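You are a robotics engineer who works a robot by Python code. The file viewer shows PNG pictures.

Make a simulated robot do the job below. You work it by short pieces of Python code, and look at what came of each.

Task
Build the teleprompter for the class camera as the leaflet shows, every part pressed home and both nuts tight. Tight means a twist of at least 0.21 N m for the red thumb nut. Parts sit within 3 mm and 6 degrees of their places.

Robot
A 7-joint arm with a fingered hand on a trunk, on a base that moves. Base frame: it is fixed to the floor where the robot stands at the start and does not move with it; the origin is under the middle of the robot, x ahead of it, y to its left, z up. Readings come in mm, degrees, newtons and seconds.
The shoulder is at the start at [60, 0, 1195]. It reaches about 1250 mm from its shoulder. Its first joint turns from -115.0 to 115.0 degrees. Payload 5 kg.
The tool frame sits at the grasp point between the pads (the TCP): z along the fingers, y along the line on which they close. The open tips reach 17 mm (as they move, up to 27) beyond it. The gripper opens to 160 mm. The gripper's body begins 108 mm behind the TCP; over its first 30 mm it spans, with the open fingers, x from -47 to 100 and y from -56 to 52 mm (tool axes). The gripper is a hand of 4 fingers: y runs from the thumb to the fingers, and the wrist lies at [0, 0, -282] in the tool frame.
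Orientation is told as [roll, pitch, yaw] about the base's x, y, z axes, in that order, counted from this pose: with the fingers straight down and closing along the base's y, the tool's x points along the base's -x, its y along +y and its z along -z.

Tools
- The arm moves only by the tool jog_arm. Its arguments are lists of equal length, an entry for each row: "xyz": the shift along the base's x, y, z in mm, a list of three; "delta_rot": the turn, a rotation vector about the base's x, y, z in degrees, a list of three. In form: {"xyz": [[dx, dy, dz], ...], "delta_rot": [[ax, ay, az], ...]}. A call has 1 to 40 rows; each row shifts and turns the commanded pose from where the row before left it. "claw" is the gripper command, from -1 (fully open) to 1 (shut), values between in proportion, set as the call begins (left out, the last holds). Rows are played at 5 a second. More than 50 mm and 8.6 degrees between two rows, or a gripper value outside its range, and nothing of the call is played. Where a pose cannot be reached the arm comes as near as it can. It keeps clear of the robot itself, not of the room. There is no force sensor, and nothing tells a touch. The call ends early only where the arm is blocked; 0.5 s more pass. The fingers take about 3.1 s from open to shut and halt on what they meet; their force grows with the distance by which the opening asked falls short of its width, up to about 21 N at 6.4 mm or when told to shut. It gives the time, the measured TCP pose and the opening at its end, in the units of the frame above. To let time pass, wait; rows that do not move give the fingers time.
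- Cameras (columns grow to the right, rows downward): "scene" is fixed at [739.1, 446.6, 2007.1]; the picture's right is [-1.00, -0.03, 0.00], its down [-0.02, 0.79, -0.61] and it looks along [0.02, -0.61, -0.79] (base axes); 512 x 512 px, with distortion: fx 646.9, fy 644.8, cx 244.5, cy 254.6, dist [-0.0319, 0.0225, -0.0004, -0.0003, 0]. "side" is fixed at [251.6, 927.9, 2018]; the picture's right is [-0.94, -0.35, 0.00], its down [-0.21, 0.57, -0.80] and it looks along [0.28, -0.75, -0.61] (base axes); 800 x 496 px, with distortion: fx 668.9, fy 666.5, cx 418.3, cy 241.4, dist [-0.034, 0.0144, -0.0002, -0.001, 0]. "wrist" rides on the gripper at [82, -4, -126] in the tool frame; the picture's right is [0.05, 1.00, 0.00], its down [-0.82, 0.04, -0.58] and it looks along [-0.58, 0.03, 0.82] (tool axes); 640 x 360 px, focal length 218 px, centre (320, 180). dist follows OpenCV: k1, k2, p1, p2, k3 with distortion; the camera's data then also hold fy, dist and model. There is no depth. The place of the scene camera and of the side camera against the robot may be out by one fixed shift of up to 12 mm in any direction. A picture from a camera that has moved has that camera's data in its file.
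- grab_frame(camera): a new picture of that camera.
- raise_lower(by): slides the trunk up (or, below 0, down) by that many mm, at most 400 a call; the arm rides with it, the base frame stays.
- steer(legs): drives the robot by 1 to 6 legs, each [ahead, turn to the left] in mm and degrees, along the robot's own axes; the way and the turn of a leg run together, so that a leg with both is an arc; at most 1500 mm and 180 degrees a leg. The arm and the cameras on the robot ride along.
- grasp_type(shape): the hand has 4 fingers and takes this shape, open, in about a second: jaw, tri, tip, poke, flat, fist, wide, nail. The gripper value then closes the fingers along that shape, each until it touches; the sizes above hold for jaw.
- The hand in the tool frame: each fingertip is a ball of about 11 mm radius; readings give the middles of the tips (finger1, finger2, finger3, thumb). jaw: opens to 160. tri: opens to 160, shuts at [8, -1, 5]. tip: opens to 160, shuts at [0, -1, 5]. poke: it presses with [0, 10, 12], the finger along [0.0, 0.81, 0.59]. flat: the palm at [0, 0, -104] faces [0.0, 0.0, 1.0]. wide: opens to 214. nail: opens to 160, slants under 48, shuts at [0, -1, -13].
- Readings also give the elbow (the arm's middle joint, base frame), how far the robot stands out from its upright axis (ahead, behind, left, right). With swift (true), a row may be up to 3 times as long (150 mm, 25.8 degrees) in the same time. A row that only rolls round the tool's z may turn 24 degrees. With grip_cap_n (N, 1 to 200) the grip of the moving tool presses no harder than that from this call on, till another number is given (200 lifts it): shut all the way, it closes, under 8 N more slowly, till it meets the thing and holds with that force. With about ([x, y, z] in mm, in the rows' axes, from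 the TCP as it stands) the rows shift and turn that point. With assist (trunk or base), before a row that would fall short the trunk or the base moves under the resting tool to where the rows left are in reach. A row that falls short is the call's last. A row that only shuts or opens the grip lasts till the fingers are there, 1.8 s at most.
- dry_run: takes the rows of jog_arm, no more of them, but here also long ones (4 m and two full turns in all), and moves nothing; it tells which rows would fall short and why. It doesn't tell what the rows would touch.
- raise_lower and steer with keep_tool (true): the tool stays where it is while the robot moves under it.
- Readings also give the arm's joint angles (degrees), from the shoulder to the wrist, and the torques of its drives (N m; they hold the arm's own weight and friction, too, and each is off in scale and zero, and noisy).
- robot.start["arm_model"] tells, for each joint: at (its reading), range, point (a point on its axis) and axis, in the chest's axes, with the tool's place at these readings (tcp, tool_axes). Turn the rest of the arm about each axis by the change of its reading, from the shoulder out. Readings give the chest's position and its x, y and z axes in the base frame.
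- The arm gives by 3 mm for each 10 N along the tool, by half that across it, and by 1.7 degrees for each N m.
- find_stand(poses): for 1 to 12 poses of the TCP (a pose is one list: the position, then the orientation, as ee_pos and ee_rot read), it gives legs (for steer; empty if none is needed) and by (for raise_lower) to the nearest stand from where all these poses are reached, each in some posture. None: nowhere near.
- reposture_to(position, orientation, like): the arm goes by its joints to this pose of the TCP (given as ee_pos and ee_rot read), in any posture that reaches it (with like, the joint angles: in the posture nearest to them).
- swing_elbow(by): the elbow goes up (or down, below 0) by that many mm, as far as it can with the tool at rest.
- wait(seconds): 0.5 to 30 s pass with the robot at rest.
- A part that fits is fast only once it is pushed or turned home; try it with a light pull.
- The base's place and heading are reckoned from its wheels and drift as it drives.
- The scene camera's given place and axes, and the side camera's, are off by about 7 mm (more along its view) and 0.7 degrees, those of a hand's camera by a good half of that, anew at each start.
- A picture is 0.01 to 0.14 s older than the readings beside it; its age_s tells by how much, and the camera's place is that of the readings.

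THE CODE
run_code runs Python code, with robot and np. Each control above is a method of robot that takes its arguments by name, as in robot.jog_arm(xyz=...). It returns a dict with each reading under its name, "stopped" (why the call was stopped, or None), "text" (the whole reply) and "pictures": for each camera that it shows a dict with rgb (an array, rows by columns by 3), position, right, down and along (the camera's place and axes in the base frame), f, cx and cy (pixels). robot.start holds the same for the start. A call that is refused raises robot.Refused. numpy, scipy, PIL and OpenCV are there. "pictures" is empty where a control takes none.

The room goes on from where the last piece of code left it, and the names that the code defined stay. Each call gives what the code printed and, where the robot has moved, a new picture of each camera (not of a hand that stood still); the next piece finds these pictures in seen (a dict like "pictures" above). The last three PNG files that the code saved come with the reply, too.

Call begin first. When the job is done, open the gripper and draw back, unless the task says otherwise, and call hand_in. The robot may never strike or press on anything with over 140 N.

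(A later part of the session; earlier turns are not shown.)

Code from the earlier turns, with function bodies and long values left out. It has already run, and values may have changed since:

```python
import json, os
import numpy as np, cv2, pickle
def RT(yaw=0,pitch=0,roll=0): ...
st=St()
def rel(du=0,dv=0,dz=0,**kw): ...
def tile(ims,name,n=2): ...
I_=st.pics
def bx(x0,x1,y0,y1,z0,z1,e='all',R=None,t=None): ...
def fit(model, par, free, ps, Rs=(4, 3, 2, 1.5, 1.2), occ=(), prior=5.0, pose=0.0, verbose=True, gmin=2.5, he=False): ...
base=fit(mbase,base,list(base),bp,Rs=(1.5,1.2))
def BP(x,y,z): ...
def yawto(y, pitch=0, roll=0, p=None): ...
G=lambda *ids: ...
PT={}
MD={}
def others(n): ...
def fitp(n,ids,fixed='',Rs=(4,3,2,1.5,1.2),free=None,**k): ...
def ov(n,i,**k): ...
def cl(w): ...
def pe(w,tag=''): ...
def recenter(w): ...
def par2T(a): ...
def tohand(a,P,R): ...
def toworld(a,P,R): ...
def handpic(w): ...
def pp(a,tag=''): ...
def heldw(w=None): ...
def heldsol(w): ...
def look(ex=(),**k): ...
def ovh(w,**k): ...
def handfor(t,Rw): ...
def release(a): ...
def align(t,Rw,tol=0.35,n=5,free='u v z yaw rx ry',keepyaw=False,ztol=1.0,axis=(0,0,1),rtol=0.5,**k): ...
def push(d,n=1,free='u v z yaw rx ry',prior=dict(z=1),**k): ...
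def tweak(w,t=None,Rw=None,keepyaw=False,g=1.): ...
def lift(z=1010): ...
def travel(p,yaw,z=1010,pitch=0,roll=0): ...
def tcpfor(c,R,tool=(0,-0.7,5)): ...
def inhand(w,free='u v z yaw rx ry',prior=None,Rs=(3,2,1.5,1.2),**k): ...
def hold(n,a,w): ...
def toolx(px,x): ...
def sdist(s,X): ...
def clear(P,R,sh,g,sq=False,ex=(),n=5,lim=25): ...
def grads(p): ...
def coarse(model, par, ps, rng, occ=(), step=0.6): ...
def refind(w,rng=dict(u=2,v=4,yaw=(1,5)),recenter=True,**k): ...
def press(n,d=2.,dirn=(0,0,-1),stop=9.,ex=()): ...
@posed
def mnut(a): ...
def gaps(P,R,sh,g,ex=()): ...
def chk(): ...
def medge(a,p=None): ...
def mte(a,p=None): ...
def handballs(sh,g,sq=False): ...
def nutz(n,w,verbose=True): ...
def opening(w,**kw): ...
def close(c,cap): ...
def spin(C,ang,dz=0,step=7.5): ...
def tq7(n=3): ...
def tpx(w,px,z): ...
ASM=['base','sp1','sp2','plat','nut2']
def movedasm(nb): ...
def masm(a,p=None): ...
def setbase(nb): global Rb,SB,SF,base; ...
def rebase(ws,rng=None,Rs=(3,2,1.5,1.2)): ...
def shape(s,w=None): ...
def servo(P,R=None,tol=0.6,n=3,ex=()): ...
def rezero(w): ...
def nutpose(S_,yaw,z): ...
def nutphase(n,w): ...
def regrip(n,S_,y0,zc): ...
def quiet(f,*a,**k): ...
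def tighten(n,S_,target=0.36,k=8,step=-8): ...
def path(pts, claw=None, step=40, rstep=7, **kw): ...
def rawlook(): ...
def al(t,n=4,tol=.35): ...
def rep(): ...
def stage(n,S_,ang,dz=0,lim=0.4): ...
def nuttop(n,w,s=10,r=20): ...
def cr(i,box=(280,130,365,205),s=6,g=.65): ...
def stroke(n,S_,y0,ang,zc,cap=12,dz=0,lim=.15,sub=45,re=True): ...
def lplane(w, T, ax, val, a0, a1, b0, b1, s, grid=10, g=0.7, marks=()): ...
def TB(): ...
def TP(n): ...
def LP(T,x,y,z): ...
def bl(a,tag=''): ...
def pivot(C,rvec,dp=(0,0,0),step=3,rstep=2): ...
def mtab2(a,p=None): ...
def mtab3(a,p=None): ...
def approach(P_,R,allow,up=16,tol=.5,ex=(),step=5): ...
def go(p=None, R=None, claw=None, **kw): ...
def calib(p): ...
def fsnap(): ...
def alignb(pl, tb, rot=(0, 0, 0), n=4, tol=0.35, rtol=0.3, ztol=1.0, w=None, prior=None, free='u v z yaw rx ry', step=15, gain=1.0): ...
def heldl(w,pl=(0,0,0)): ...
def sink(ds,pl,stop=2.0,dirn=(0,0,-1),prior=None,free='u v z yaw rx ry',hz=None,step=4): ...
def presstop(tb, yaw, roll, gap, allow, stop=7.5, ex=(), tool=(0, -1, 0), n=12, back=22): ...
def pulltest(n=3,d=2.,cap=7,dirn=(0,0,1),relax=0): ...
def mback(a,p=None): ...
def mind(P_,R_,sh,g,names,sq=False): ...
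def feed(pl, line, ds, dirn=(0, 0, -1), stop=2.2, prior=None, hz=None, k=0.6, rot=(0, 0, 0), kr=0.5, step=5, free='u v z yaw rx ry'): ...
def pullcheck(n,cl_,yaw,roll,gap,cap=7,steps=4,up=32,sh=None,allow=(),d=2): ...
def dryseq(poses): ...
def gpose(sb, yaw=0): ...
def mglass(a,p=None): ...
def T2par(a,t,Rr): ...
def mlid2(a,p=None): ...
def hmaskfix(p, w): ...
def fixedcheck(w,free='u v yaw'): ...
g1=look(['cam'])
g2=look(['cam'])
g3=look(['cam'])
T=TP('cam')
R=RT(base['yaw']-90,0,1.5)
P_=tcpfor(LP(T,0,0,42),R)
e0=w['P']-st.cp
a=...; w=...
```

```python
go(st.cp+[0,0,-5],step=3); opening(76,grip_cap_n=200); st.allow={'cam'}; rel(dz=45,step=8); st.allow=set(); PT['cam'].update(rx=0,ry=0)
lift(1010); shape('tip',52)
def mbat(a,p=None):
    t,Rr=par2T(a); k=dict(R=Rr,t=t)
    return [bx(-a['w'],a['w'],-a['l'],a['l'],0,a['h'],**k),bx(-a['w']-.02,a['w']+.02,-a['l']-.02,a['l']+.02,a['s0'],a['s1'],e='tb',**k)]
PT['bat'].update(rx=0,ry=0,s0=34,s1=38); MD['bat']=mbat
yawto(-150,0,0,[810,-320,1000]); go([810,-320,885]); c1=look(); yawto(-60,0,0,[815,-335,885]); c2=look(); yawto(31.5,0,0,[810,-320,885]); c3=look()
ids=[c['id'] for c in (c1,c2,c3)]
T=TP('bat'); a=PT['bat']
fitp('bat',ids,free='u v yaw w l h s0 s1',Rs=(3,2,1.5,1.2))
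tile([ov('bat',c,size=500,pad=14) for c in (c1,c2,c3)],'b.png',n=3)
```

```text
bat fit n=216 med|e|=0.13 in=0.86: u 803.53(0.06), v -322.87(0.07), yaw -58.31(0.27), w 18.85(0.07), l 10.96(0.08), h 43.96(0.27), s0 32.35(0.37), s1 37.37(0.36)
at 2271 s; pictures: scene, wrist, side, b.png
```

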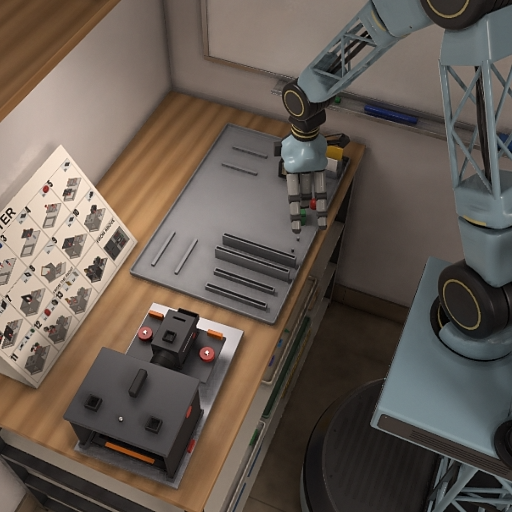

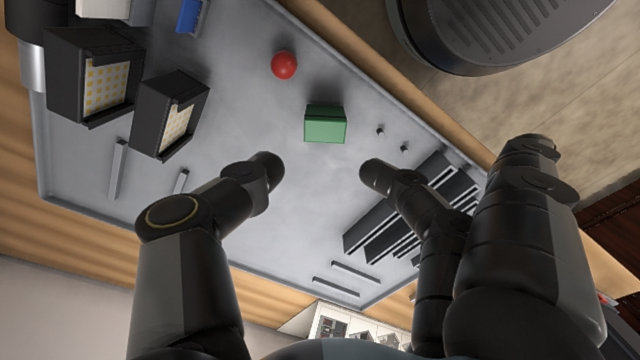

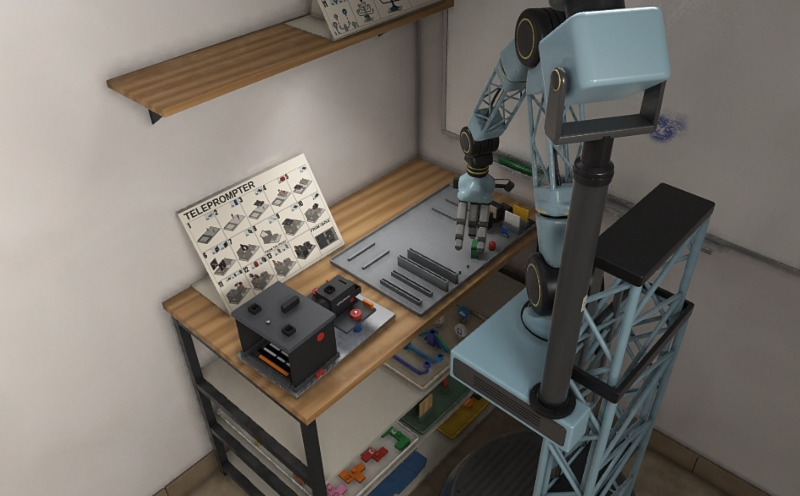

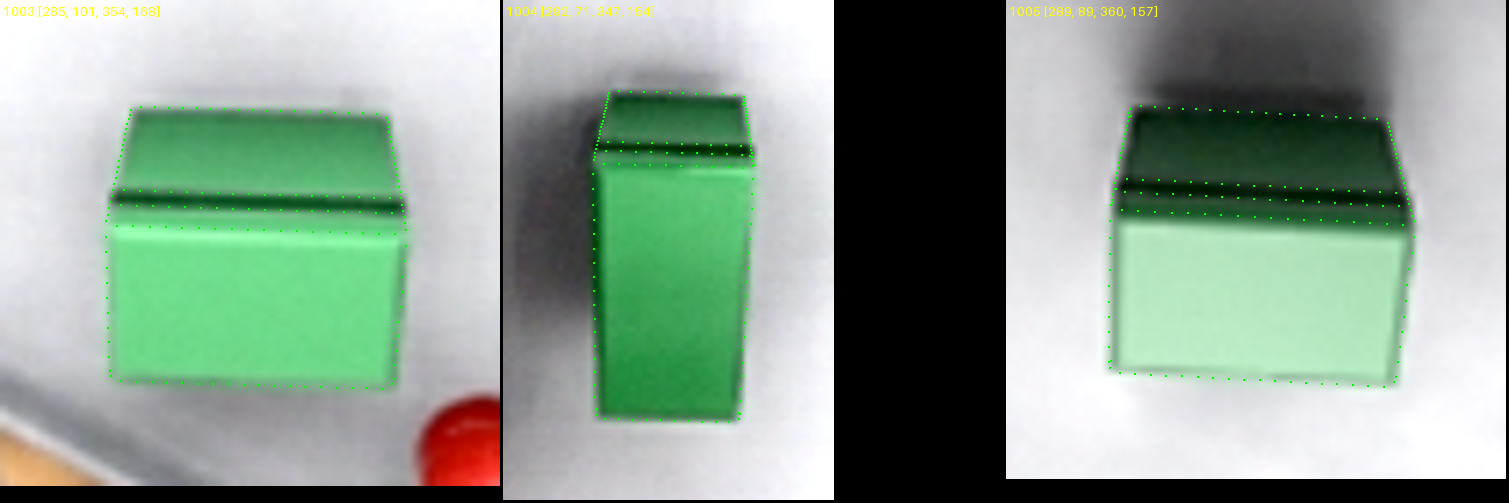

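```python
Tc=TP('cam'); Rf=RT(PT['cam']['yaw']-90,0,2)
for g in (36,46):
    for zc in (45,48): print(g,zc,end=' '); clear(tcpfor(LP(Tc,0,-56.7,zc),Rf),Rf,'tip',g,sq=g<40,n=4)
T=TP('bat'); R=RT(PT['bat']['yaw']+90,0,2); P_=tcpfor(LP(T,0,0,36),R); clear(P_,R,'tip',50); opening(50)
w=approach(P_,R,['bat'],up=26)
close(0,8); close(0,16); w=look(['bat']); print(st.gap,st.tips); fitp('bat',[w['id']],free='u v yaw rx ry',prior=2.)
hold('bat',PT['bat'],w); e0=w['P']-st.cp
for dz in (6,12):
    go(st.cp+[0,0,dz],step=4); w=look(); inhand(w,prior=dict(z=2),verbose=False); pp(st.h,str((w['P']-st.cp-e0).round(1))+' %.1f'%st.gap)
tile([ovh(w,size=600)],'a.png')
```

```text
36 45 clear: cam/thumb-0 2.3
36 48 clear: cam/thumb-0 2.3
46 45 clear: cam/thumb-tip 3.6, plat/thumb-tip 22.6
46 48 clear: cam/thumb-tip 3.6
clear: bat/thumb-tip 6.1, r4/f3-tip 19.4, pegs/f2-tip 23.3, tray/thumb-tip 23.6
  servo 1006 [ -7.18  -2.08 -37.57] [1.93 1.39 0.13]
  servo 1007 [ 1.01  0.65 -0.79] [-0.1   0.44 -0.27]
  servo 1008 [ 0.03  0.02 -0.05] [0.09 0.01 0.25]
 1010 P [ 801.86 -322.81  827.19] ypr [31.45  0.07  1.91] P-cp [-0.03 -1.03  6.27] read-P [ 0.07  1.31 -0.29] gap 50.2
miss [ 1.39  0.38 -0.01]
33.1 [[ 30.   93.6   4.7]
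 [  0.7  26.7   5.6]
 [-29.5  95.6   4.3]
 [ -0.2 -29.1   4.3]]
bat fit n=61 med|e|=0.14 in=0.82: u 802.84(0.27), v -321.97(0.30), yaw -58.63(0.61), rx -0.70(0.55), ry -0.31(0.45)
in hand u 1.58 v -1.64 z -41.05 yaw -90.05 rx -2.68 ry 0.05
[1.2 0.1 0.2] 33.1 u 1.75 v -1.60 z -41.56 yaw -89.81 rx -2.76 ry 0.21
[ 1.8 -0.1 -0.6] 33.1 u 1.64 v -1.60 z -41.52 yaw -89.94 rx -2.66 ry 0.34
at 2285 s; pictures: scene, wrist, side, a.png
```

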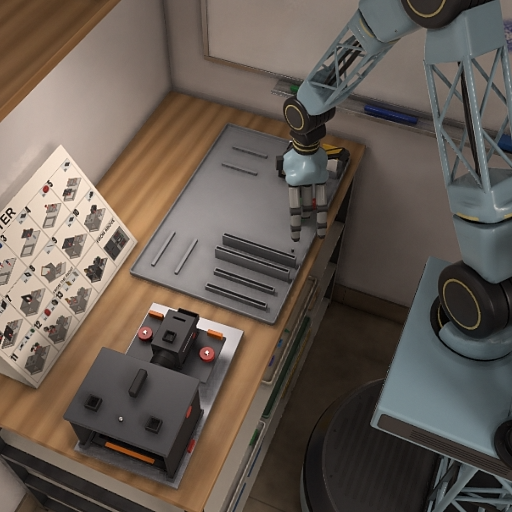

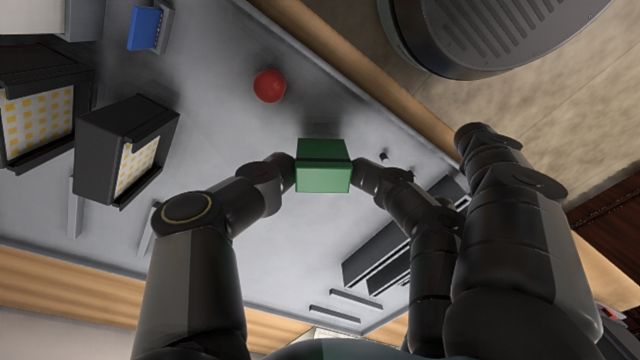

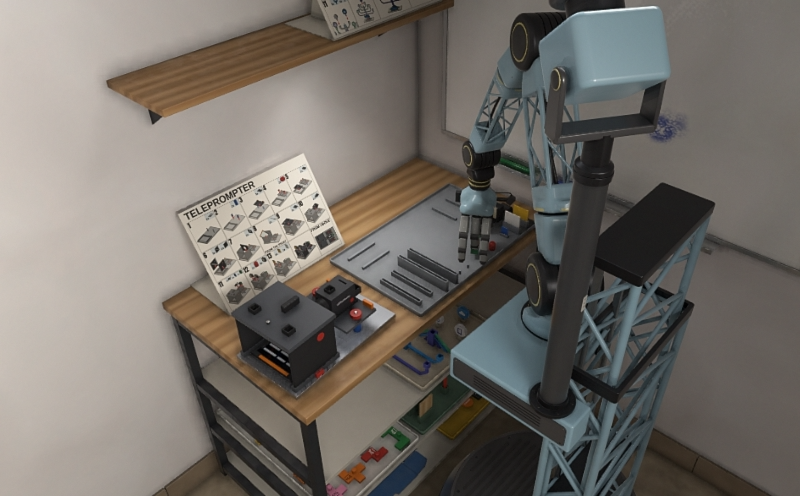

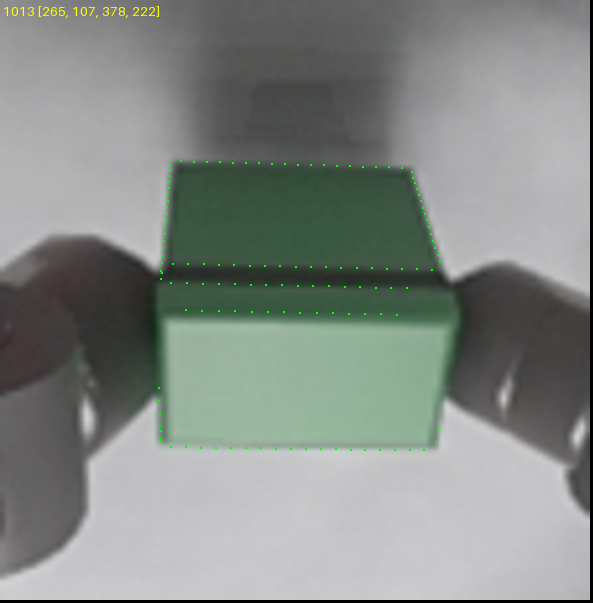

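```python
import inspect
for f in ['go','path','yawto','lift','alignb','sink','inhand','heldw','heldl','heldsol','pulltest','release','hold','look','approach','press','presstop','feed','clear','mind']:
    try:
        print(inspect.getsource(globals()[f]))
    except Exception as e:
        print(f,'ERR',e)
```

```text
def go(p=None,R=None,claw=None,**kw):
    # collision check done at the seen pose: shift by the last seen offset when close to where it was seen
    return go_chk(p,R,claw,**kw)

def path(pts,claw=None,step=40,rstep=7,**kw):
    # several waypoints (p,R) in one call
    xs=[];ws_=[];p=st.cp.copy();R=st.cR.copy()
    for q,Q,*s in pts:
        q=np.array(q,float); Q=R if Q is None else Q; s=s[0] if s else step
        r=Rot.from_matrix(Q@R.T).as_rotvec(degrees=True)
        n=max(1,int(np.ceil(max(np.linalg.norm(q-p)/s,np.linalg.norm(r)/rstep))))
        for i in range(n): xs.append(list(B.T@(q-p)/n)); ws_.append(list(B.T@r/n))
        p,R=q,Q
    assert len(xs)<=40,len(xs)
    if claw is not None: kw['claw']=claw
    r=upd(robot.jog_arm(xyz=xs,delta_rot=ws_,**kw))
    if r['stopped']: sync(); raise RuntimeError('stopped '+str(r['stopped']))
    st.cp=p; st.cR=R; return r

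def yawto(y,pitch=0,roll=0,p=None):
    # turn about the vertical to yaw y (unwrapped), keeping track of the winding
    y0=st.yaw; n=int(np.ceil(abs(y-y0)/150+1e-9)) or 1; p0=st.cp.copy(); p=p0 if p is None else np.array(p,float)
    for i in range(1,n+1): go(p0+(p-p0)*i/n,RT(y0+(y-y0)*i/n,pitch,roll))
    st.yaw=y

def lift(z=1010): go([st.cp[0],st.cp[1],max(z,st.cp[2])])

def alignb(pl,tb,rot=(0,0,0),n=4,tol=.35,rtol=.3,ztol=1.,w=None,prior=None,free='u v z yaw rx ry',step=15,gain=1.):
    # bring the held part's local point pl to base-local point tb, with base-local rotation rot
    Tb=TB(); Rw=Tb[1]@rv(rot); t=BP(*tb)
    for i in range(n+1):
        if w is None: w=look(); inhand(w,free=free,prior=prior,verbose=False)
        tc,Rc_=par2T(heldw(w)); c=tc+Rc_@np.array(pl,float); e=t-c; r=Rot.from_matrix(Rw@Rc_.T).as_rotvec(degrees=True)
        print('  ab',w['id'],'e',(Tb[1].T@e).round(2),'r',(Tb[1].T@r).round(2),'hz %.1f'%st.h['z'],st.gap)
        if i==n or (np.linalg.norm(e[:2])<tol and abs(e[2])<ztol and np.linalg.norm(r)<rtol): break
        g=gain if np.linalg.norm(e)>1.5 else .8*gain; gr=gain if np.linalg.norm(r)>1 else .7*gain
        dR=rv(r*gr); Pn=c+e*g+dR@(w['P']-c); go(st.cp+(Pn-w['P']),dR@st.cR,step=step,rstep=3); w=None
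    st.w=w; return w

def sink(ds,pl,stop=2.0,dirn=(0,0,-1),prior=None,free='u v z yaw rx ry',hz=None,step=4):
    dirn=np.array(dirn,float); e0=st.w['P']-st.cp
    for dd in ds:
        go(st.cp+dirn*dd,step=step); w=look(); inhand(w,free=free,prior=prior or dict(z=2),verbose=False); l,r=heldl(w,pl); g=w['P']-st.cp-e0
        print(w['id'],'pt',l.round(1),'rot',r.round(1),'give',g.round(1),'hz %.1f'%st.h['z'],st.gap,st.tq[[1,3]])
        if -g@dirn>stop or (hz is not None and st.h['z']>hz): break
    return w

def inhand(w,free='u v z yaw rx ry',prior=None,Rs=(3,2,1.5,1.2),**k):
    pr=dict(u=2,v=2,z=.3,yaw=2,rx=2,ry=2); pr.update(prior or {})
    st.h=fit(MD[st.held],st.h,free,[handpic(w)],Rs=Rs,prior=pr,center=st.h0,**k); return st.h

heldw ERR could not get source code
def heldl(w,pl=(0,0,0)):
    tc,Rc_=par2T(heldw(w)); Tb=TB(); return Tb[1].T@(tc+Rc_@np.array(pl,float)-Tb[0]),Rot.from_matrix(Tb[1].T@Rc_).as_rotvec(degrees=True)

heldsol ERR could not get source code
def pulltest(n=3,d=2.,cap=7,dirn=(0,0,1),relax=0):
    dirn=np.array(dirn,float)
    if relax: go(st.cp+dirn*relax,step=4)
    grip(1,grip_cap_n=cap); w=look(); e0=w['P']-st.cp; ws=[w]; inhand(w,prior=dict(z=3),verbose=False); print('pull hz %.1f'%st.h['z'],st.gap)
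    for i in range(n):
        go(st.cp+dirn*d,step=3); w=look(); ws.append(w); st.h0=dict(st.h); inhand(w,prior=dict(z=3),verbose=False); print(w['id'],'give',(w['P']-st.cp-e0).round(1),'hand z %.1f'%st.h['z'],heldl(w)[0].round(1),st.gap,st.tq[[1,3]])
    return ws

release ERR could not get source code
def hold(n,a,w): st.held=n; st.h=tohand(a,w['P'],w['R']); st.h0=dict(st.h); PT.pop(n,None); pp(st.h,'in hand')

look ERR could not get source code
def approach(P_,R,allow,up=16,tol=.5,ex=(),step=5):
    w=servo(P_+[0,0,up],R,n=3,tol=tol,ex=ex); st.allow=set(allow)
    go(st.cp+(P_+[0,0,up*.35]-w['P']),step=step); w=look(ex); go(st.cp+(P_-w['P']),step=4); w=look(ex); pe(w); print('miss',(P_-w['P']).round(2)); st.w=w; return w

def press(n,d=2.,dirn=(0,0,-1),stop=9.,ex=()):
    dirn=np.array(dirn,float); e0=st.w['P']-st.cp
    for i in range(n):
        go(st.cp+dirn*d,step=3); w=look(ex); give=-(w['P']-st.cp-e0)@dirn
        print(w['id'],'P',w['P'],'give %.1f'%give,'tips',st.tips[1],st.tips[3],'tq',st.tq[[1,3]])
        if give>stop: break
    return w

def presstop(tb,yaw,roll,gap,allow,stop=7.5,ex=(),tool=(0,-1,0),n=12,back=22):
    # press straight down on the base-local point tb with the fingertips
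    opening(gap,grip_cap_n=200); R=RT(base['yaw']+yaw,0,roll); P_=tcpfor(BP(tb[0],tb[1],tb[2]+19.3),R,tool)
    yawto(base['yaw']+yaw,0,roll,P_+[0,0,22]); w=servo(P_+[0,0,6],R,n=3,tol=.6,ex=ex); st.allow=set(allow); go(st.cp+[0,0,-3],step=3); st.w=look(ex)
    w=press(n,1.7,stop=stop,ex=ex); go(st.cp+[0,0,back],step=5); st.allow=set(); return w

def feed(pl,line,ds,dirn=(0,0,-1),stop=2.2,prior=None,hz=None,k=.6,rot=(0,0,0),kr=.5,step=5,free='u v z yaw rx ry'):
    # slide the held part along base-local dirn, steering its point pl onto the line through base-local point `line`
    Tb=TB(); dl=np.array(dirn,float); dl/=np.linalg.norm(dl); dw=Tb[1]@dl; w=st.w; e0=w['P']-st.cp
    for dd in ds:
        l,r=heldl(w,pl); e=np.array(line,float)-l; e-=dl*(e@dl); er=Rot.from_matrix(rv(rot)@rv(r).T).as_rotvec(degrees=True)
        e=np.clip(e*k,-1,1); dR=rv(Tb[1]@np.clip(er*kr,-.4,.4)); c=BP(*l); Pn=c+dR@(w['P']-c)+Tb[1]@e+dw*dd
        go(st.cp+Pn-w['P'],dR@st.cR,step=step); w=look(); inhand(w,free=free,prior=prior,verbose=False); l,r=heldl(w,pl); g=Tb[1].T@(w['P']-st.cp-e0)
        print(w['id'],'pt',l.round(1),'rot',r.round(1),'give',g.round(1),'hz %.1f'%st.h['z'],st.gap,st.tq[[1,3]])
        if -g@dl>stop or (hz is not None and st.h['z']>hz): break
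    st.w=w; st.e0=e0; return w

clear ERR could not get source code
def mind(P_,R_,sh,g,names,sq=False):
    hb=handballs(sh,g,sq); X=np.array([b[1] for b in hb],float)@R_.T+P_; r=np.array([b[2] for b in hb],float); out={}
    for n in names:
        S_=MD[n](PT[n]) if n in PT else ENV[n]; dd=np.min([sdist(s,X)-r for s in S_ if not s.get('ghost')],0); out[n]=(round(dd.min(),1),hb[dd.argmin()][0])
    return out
at 2285 s; pictures: none, as the robot has not moved
```

```python
print(st.cp,st.yaw,st.held,st.h,st.h0,st.allow,st.gap)
print(PT.keys()); print(ASM)
print(PT['cam'],base)
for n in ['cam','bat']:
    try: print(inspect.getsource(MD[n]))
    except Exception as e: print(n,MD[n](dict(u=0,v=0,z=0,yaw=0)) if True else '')
import os,glob
print(sorted(glob.glob('*.png'),key=os.path.getmtime)[-30:], os.getcwd())
print([f for f in glob.glob('*.png') if 'leaf' in f])
```

```text
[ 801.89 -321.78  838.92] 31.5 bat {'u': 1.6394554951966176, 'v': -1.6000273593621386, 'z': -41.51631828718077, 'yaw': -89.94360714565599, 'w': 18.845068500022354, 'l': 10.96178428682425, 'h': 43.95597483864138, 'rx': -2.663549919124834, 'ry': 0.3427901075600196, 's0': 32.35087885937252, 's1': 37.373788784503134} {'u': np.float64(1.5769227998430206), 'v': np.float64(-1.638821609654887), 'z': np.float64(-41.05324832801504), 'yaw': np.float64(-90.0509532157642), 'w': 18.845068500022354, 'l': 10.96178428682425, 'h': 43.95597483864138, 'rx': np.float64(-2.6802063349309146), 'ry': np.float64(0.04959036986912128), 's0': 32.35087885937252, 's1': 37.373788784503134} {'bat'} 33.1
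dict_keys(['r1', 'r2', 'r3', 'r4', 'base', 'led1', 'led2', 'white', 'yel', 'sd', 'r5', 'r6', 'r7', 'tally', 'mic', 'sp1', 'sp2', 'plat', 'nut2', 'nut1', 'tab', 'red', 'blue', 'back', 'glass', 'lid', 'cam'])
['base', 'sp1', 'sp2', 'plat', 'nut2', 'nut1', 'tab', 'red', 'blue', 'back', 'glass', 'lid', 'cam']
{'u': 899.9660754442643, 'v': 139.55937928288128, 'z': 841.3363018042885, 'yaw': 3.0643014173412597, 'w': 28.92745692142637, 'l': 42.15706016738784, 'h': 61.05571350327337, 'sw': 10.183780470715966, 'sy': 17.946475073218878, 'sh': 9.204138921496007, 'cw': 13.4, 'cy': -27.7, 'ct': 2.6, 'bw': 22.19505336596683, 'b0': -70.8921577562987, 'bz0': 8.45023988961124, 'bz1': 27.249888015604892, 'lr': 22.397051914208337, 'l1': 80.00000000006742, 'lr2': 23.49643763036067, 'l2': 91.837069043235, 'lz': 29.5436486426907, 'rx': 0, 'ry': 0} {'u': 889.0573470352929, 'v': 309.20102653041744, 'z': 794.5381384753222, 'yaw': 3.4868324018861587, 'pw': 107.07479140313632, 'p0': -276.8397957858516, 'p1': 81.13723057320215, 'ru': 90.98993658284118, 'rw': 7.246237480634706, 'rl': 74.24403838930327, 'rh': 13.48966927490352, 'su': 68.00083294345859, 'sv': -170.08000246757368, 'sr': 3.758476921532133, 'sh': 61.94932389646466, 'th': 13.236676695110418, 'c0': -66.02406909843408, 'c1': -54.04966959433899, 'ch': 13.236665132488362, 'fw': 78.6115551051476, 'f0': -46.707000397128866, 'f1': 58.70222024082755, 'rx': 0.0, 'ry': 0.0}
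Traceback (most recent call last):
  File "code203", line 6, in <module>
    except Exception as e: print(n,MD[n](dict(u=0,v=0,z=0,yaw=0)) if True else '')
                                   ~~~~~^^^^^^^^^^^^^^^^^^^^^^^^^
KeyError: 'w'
at 2285 s; pictures: none, as the robot has not moved
```

```python
import os,glob
for s in MD['cam'](PT['cam']): print({k:(np.round(v,1).tolist() if isinstance(v,np.ndarray) else v) for k,v in s.items()})
print(sorted(glob.glob('*.png'),key=os.path.getmtime)[-30:], os.getcwd())
print([f for f in glob.glob('*.png') if 'leaf' in f])
print(len(I_) if hasattr(I_,'__len__') else I_)
```

```text
{'k': 'b', 'lo': [-28.9, -42.2, 0.0], 'hi': [28.9, 42.2, 61.1], 'e': 'all', 'R': [[1.0, -0.1, 0.0], [0.1, 1.0, 0.0], [0.0, 0.0, 1.0]], 't': [900.0, 139.6, 841.3]}
{'k': 'b', 'lo': [-10.2, 7.8, 61.1], 'hi': [10.2, 28.1, 70.3], 'e': 'all', 'R': [[1.0, -0.1, 0.0], [0.1, 1.0, 0.0], [0.0, 0.0, 1.0]], 't': [900.0, 139.6, 841.3]}
{'k': 'b', 'lo': [-13.4, -30.3, 61.0], 'hi': [13.4, -25.1, 61.1], 'e': 't', 'R': [[1.0, -0.1, 0.0], [0.1, 1.0, 0.0], [0.0, 0.0, 1.0]], 't': [900.0, 139.6, 841.3], 'ghost': 1}
{'k': 'b', 'lo': [-22.2, -70.9, 8.5], 'hi': [22.2, -42.2, 27.2], 'e': 'all', 'R': [[1.0, -0.1, 0.0], [0.1, 1.0, 0.0], [0.0, 0.0, 1.0]], 't': [900.0, 139.6, 841.3]}
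{'k': 'c', 'c': [0.0, 0.0], 'r': 22.397051914208337, 'z0': 42.15706016738784, 'z1': 80.00000000006742, 'e': 'v', 'R': [[1.0, -0.0, -0.1], [0.1, 0.0, 1.0], [0.0, -1.0, 0.0]], 't': [900.0, 139.6, 870.9]}
{'k': 'c', 'c': [0.0, 0.0], 'r': 23.49643763036067, 'z0': 80.00000000006742, 'z1': 91.837069043235, 'e': 'tv', 'R': [[1.0, -0.0, -0.1], [0.1, 0.0, 1.0], [0.0, -1.0, 0.0]], 't': [900.0, 139.6, 870.9]}
['c.png', 'b.png', 'a.png'] /workdir/runs/start0
[]
1014
at 2285 s; pictures: none, as the robot has not moved
```

```python
st.h['yaw']+=180; st.h0['yaw']+=180
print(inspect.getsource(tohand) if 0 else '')
lift(900); w=look(); inhand(w); pp(st.h,'h')
```

```text
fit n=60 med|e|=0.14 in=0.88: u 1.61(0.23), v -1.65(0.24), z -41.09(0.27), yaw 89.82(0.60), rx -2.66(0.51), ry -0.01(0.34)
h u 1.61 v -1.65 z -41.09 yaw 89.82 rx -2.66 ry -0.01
at 2286 s; pictures: scene, wrist, side
```

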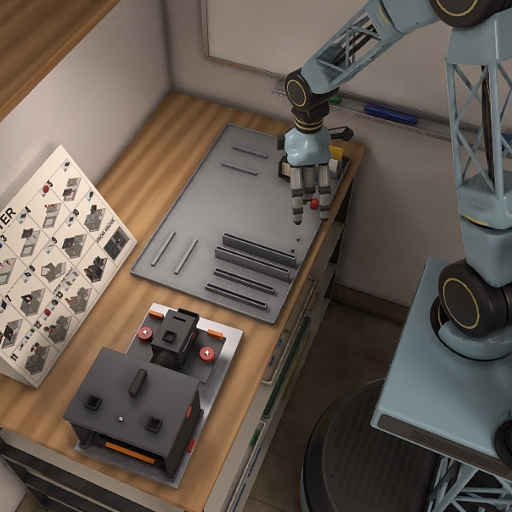

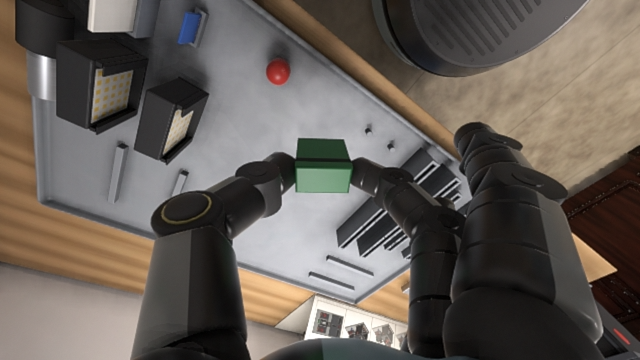

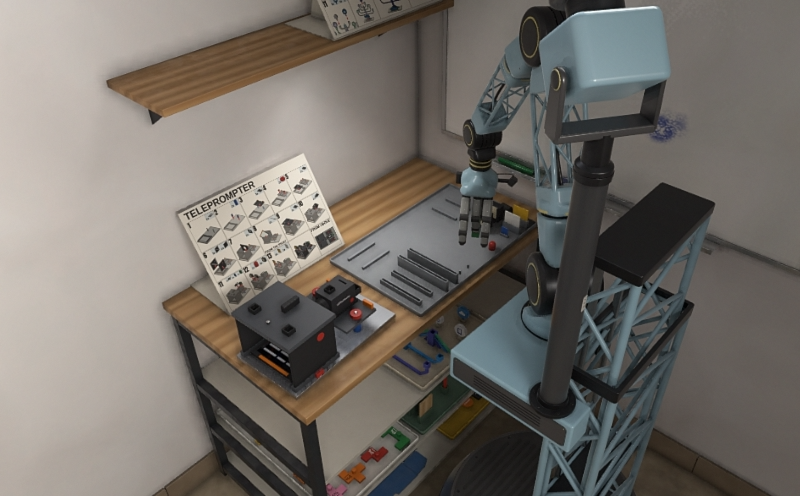

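```python
lift(1000); st.allow=set()
Tc=TP('cam'); bayl=TB()[1].T@(LP(Tc,0,-56.6,27.2)-TB()[0]); print(bayl)
yw=PT['cam']['yaw']-89.85
R=RT(yw,0,2.7)
Ps=BP(bayl[0],bayl[1],58+41.3)+R@np.array([0,-1.6,0])*0
print(clear(Ps,R,'tip',33,sq=True,n=6))
print(clear(Ps,R,'tip',46,sq=False,n=6))
print(dryseq([(Ps+[0,0,110],R),(Ps,R)]))
yawto(yw,0,2.7,Ps+[0,0,100]); w=look(); inhand(w); print(heldl(w))
```

```text
[   0.15 -226.59   74.  ]
clear: cam/thumb-0 2.1
None
clear: cam/thumb-tip 3.8, plat/thumb-tip 24.2
None
every row is in reach
fingertips at the last pose, as now bent (base frame): [[967.0, -263.0, 898.0], [894.0, -270.0, 895.0], [949.0, -320.0, 900.0], [841.0, -252.0, 894.0]]
{'stopped': None, 'text': 'every row is in reach\nfingertips at the last pose, as now bent (base frame): [[967.0, -263.0, 898.0], [894.0, -270.0, 895.0], [949.0, -320.0, 900.0], [841.0, -252.0, 894.0]]', 'every row is in reach': '', 'fingertips at the last pose, as now bent (base frame)': [[967.0, -263.0, 898.0], [894.0, -270.0, 895.0], [949.0, -320.0, 900.0], [841.0, -252.0, 894.0]], 'pictures': {}}
fit n=63 med|e|=0.16 in=0.81: u 1.37(0.22), v -1.26(0.27), z -41.11(0.28), yaw 89.76(0.59), rx -2.26(0.60), ry 0.22(0.32)
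(array([  -0.28, -226.55,  163.97]), array([-0.07, -0.27,  0.04]))
at 2292 s; pictures: scene, wrist, side
```

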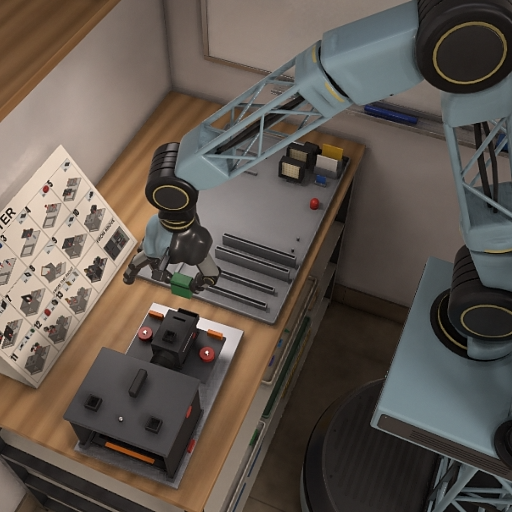

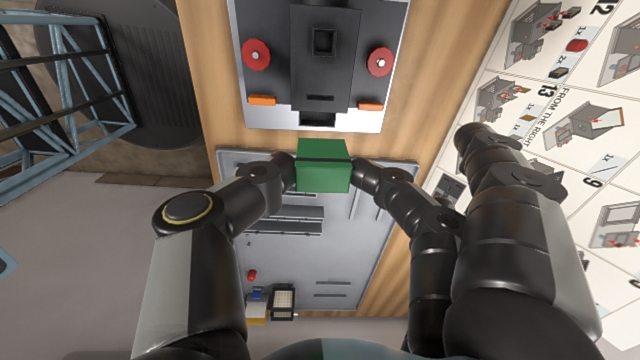

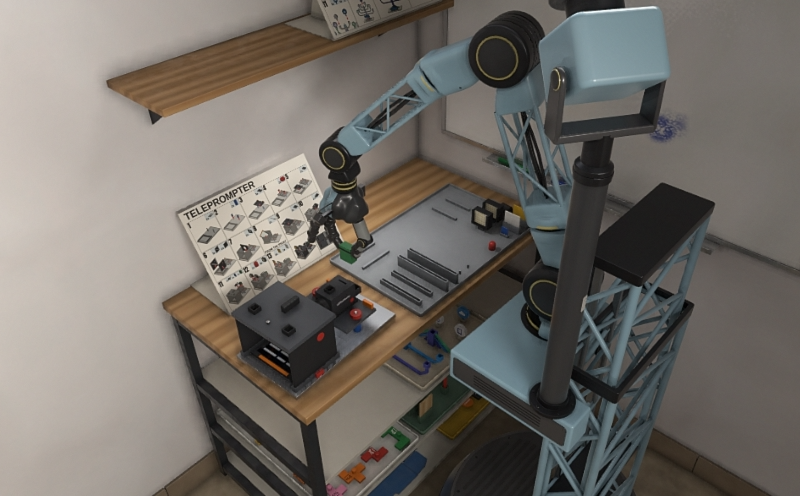

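```python
w=alignb((0,0,0),(bayl[0],bayl[1],116),rot=(0,0,-.42),n=4); pp(st.h,'h'); st.h0=dict(st.h)
st.allow={'cam'}
w=alignb((0,0,0),(bayl[0],bayl[1],92),rot=(0,0,-.42),n=2,w=w,prior=dict(u=.2,v=.2,yaw=.3,rx=.3,ry=.3),step=8)
w=alignb((0,0,0),(bayl[0],bayl[1],77),rot=(0,0,-.42),n=3,w=w,prior=dict(u=.2,v=.2,yaw=.3,rx=.3,ry=.3),step=6); pe(w)
ovh(w)
```

```text
ab 1016 e [  0.45  -0.06 -47.98] r [ 0.05  0.32 -0.47] hz -41.1 32.3
  ab 1017 e [1.32 1.43 0.23] r [-0.7  -0.75  0.08] hz -41.1 32.3
  ab 1018 e [-1.08 -0.11 -0.04] r [-0.09  0.38  0.11] hz -41.1 32.3
  ab 1019 e [ 0.08  0.31 -0.27] r [ 0.27 -0.07  0.26] hz -41.1 32.3
  ab 1020 e [-0.04  0.42  0.31] r [0.11 0.05 0.3 ] hz -41.1 32.3
h u 0.89 v -1.48 z -41.13 yaw 89.44 rx -2.51 ry 0.94
  ab 1020 e [ -0.04   0.42 -23.69] r [0.11 0.05 0.3 ] hz -41.1 32.3
  ab 1021 e [-0.04 -1.17  0.37] r [-0.34 -0.17 -0.19] hz -41.2 32.3
  ab 1022 e [-0.13  0.58 -0.11] r [ 0.03  0.45 -0.19] hz -41.2 32.3
  ab 1022 e [ -0.13   0.58 -15.11] r [ 0.03  0.45 -0.19] hz -41.2 32.3
  ab 1023 e [-0.28  0.07 -0.09] r [0.24 0.05 0.28] hz -41.2 32.3
  ab 1024 e [-0.16 -0.67  0.77] r [-0.09 -0.07 -0.01] hz -41.2 32.3
  ab 1025 e [ 0.64 -0.33 -0.18] r [-0.   -0.08 -0.01] hz -41.2 32.3
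 1025 P [902.05  84.8  912.92] ypr [-86.42  -0.88   2.39] P-cp [-1.19  0.23  5.06] read-P [ 0.16  0.05 -0.62] gap 32.3
at 2303 s; pictures: scene, wrist, side
```

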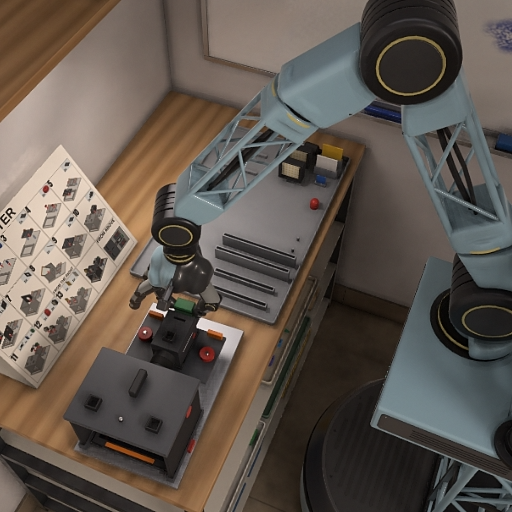

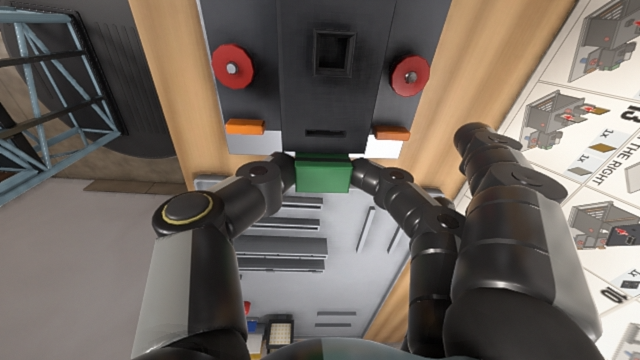

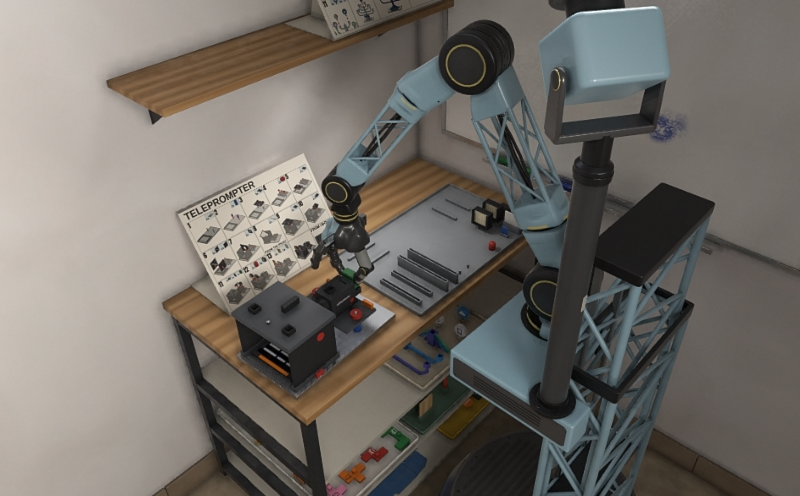

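```python
PRB=dict(u=.3,v=.3,z=1,yaw=.3,rx=.4,ry=.4)
w=feed((0,0,0),bayl,[2,2,2,2,3,3,2,2,2,2],stop=2.2,prior=PRB,hz=-39,rot=(0,0,-.42))
ovh(w)
```

```text
1026 pt [  -0.3 -226.8   75.4] rot [ 0.1  0.1 -0.4] give [-0.2 -0.4  0.3] hz -41.3 32.3 [-29.27 -11.61]
1027 pt [  -0.3 -226.7   73. ] rot [ 0.   0.  -0.4] give [-0.5 -0.4 -0. ] hz -41.3 32.3 [-29.2  -11.37]
1028 pt [  -0.4 -226.6   71.3] rot [-0.   0.1 -0.4] give [-0.7 -0.3  0.2] hz -41.3 32.3 [-28.68 -11.79]
1029 pt [   0.2 -226.3   70. ] rot [-0.   0.4 -0.4] give [-0.3 -0.   0.8] hz -41.2 32.3 [-28.57 -12.42]
1030 pt [   0.2 -226.6   66.2] rot [ 0.2  0.  -0.4] give [-0.5 -0.3  0.1] hz -41.2 32.3 [-28.6  -12.19]
1031 pt [   0.2 -226.5   64.8] rot [-0.2  0.1 -0.4] give [-0.4  0.1  1.5] hz -41.1 32.4 [-27.38 -11.62]
1032 pt [   0.  -226.8   64.2] rot [-0.  -0.3 -0.4] give [-0.8 -0.2  2.8] hz -41.0 32.4 [-26.21 -10.92]
at 2311 s; pictures: scene, wrist, side
```

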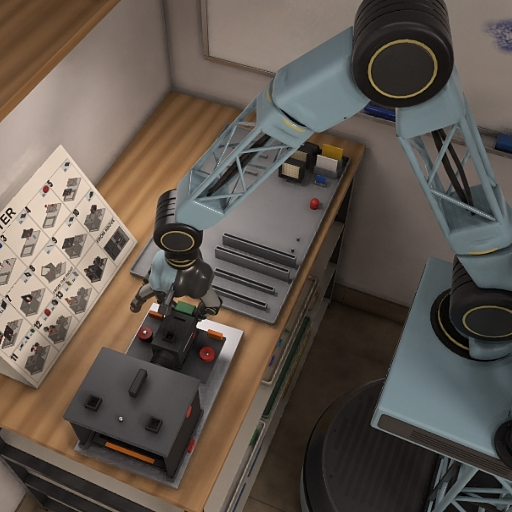

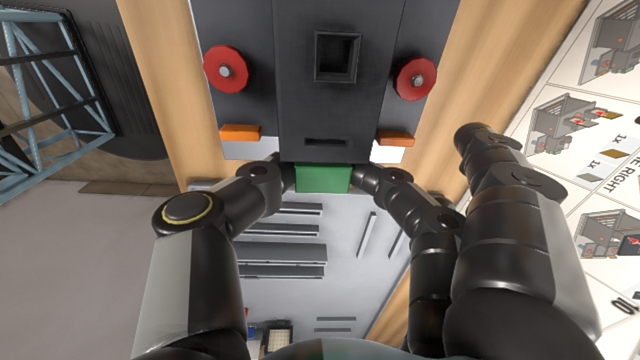

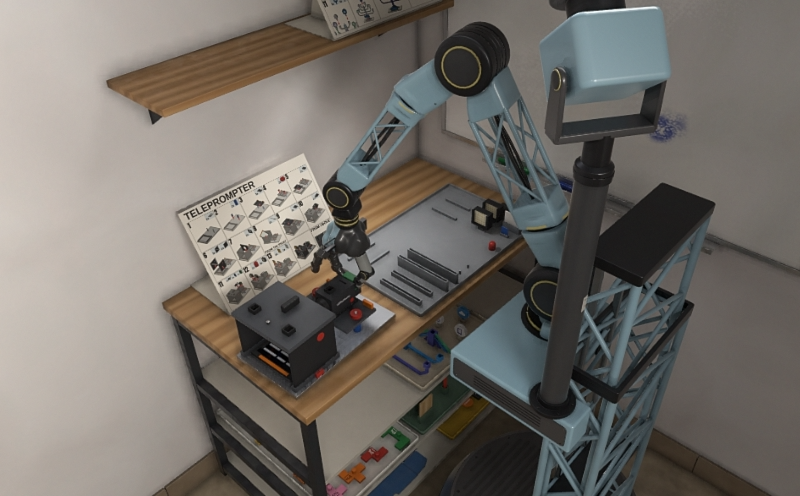

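```python
e0=st.e0.copy()
for i in range(4):
    go(st.cp+[0,0,-1.7],step=3); w=look(); inhand(w,prior=dict(PRB,z=2),verbose=False); l,r=heldl(w); g=w['P']-st.cp-e0
    print(w['id'],l.round(1),r.round(1),g.round(1),'hz %.1f'%st.h['z'],st.gap,st.tq[[1,3]])
    if g[2]>5.5 or st.h['z']>-38.5: break
st.w=w
```

```text
1033 [  -0.1 -226.8   63.3] [-0.1 -0.4 -0.4] [-0.9 -0.3  3.4] hz -40.8 32.2 [-25.25  -9.83]
1034 [   0.3 -226.7   61.2] [ 0.  -0.2 -0.4] [-0.4 -0.2  2.9] hz -40.6 32.2 [-25.86 -11.83]
1035 [   0.1 -226.8   60.5] [ 0.1 -0.3 -0.5] [-0.6 -0.3  3.6] hz -40.4 32.2 [-26.3  -11.31]
1036 [   0.2 -227.2   60.3] [ 0.2 -0.3 -0.5] [-0.3 -0.8  4.7] hz -39.9 32.2 [-24.61 -11.04]
at 2314 s; pictures: scene, wrist, side
```

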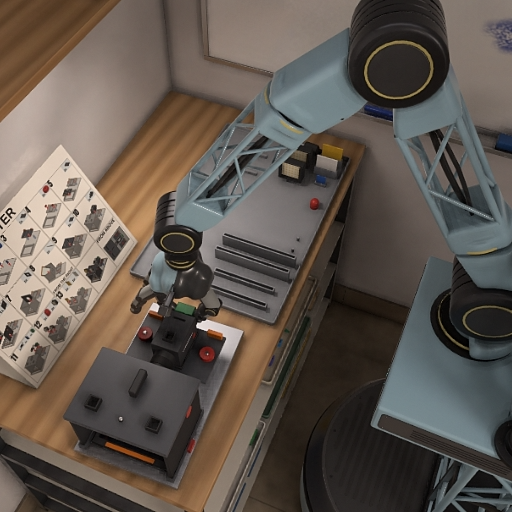

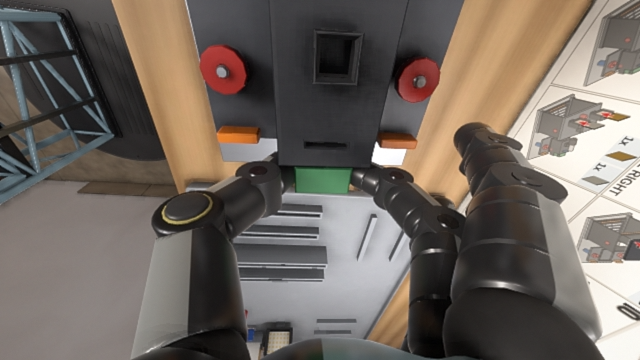

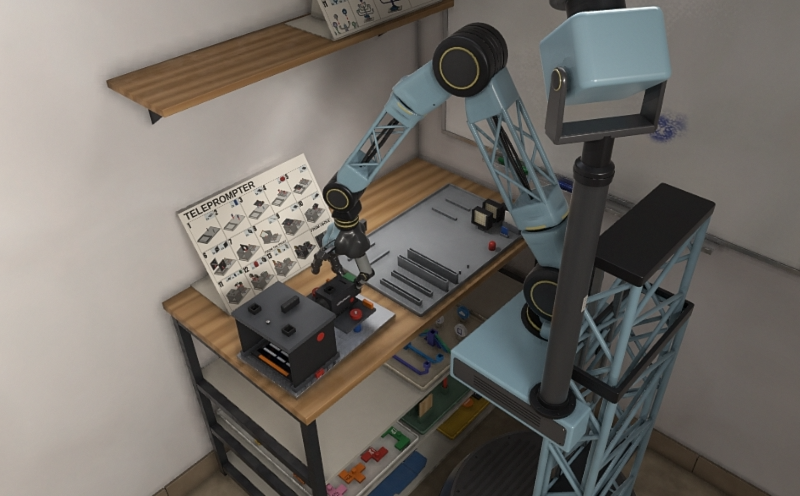

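```python
for i in range(2):
    go(st.cp+[0,0,-1.5],step=3); w=look(); inhand(w,prior=dict(PRB,z=2),verbose=False); l,r=heldl(w); g=w['P']-st.cp-e0
    print(w['id'],l.round(1),r.round(1),g.round(1),'hz %.1f'%st.h['z'],st.gap,st.tq[[1,3]])
    if g[2]>6.5 or st.h['z']>-37.5: break
st.h0=dict(st.h)
ws=pulltest(n=3,d=1.2,cap=7,relax=g[2])
```

```text
1037 [   0.2 -227.4   60.5] [ 0.  -0.3 -0.5] [-0.4 -0.9  6.2] hz -39.8 32.5 [-23.75 -10.02]
1038 [   0.6 -227.2   59.8] [ 0.2 -0.6 -0.3] [-0.1 -0.6  6.5] hz -39.2 35.1 [-23.18  -9.16]
pull hz -40.3 33.6
1040 give [-0.1  0.3 -0.8] hand z -41.9 [   1.3 -229.6   59.7] 33.7 [-28.85 -11.3 ]
1041 give [ 0.   0.2 -2. ] hand z -43.3 [   1.3 -230.8   58.3] 33.5 [-30.31 -11.51]
1042 give [-0.   0.1 -2.6] hand z -43.9 [   1.2 -231.2   58.3] 33.6 [-31.83 -12.7 ]
at 2321 s; pictures: scene, wrist, side
```

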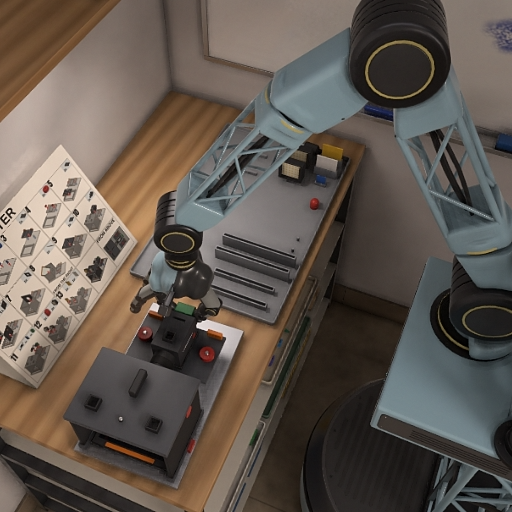

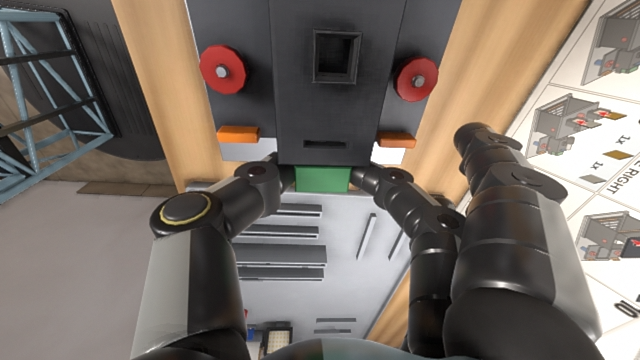

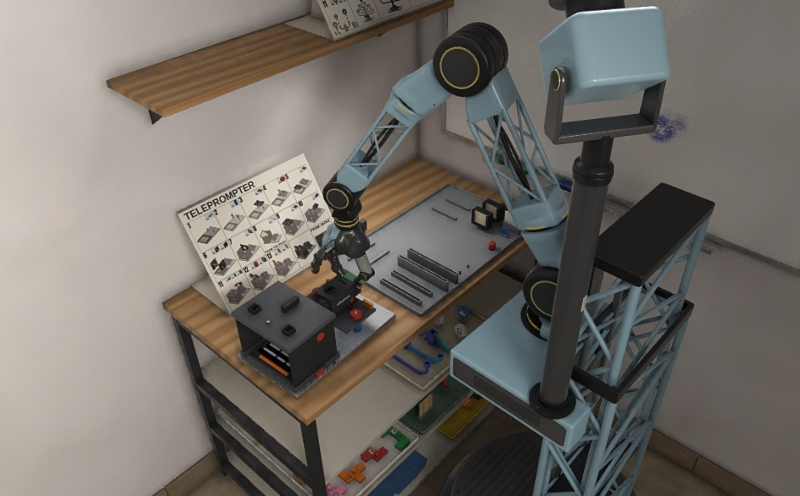

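```python
go(st.cp+[0,0,-2.4],step=3)
par=dict(st.h); t=BP(bayl[0],bayl[1],60.2); par.update(u=t[0],v=t[1],z=t[2],yaw=PT['cam']['yaw'],rx=0,ry=0)
opening(48,grip_cap_n=200); release(par); st.allow={'cam','bat'}
go(st.cp+[0,0,40],step=10); st.allow=set()
ids=[]
w=look(['bat']); ids.append(w['id'])
go(st.cp+[0,-70,10]); w=look(['bat']); ids.append(w['id'])
go(st.cp+[0,-50,0]); w=look(['bat']); ids.append(w['id'])
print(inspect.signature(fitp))
fitp('bat',ids,free='u v z yaw rx ry'); print(bl(PT['bat']))
ov('bat',w)
```

```text
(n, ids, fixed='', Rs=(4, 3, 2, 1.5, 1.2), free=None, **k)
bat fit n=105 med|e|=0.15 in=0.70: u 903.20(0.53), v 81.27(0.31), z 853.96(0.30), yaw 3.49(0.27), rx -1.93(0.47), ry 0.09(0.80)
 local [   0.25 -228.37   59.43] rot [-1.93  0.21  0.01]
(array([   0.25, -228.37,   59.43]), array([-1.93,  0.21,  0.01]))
at 2328 s; pictures: scene, wrist, side
```

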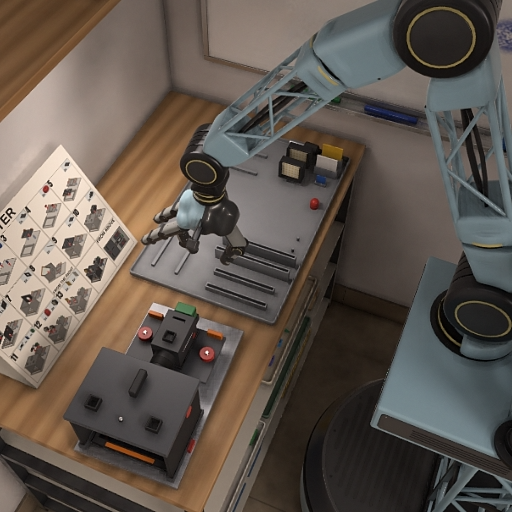

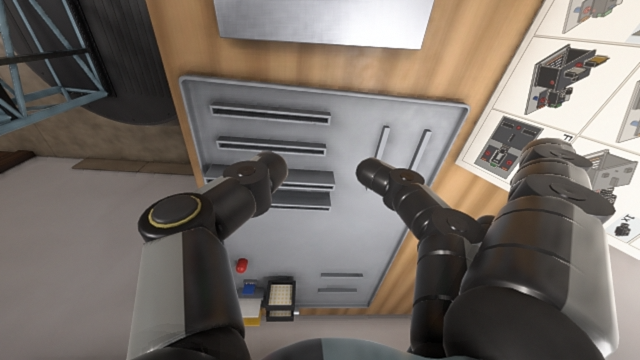

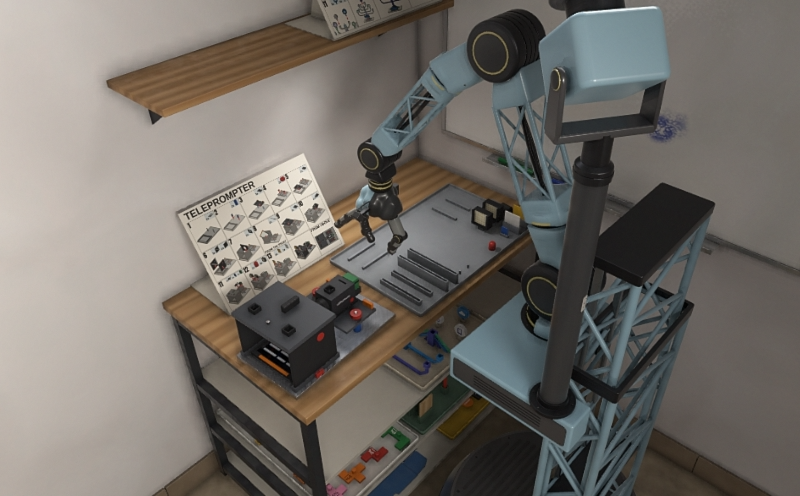

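```python
ids=ids[:2]
yawto(20,0,0,[850,30,965]); w1=look(['bat']); ids.append(w1['id'])
go([880,40,945],RT(45,0,0)); st.yaw=45; w2=look(['bat']); ids.append(w2['id'])
fitp('bat',ids,free='u v z yaw rx ry')
tile([ov('bat',w1),ov('bat',w2)],'a.png',2)
```

```text
bat fit n=235 med|e|=0.20 in=0.80: u 903.44(0.41), v 81.33(0.27), z 854.09(0.16), yaw 3.45(0.24), rx -1.88(0.40), ry -0.47(0.59)
at 2333 s; pictures: scene, wrist, side, a.png
```

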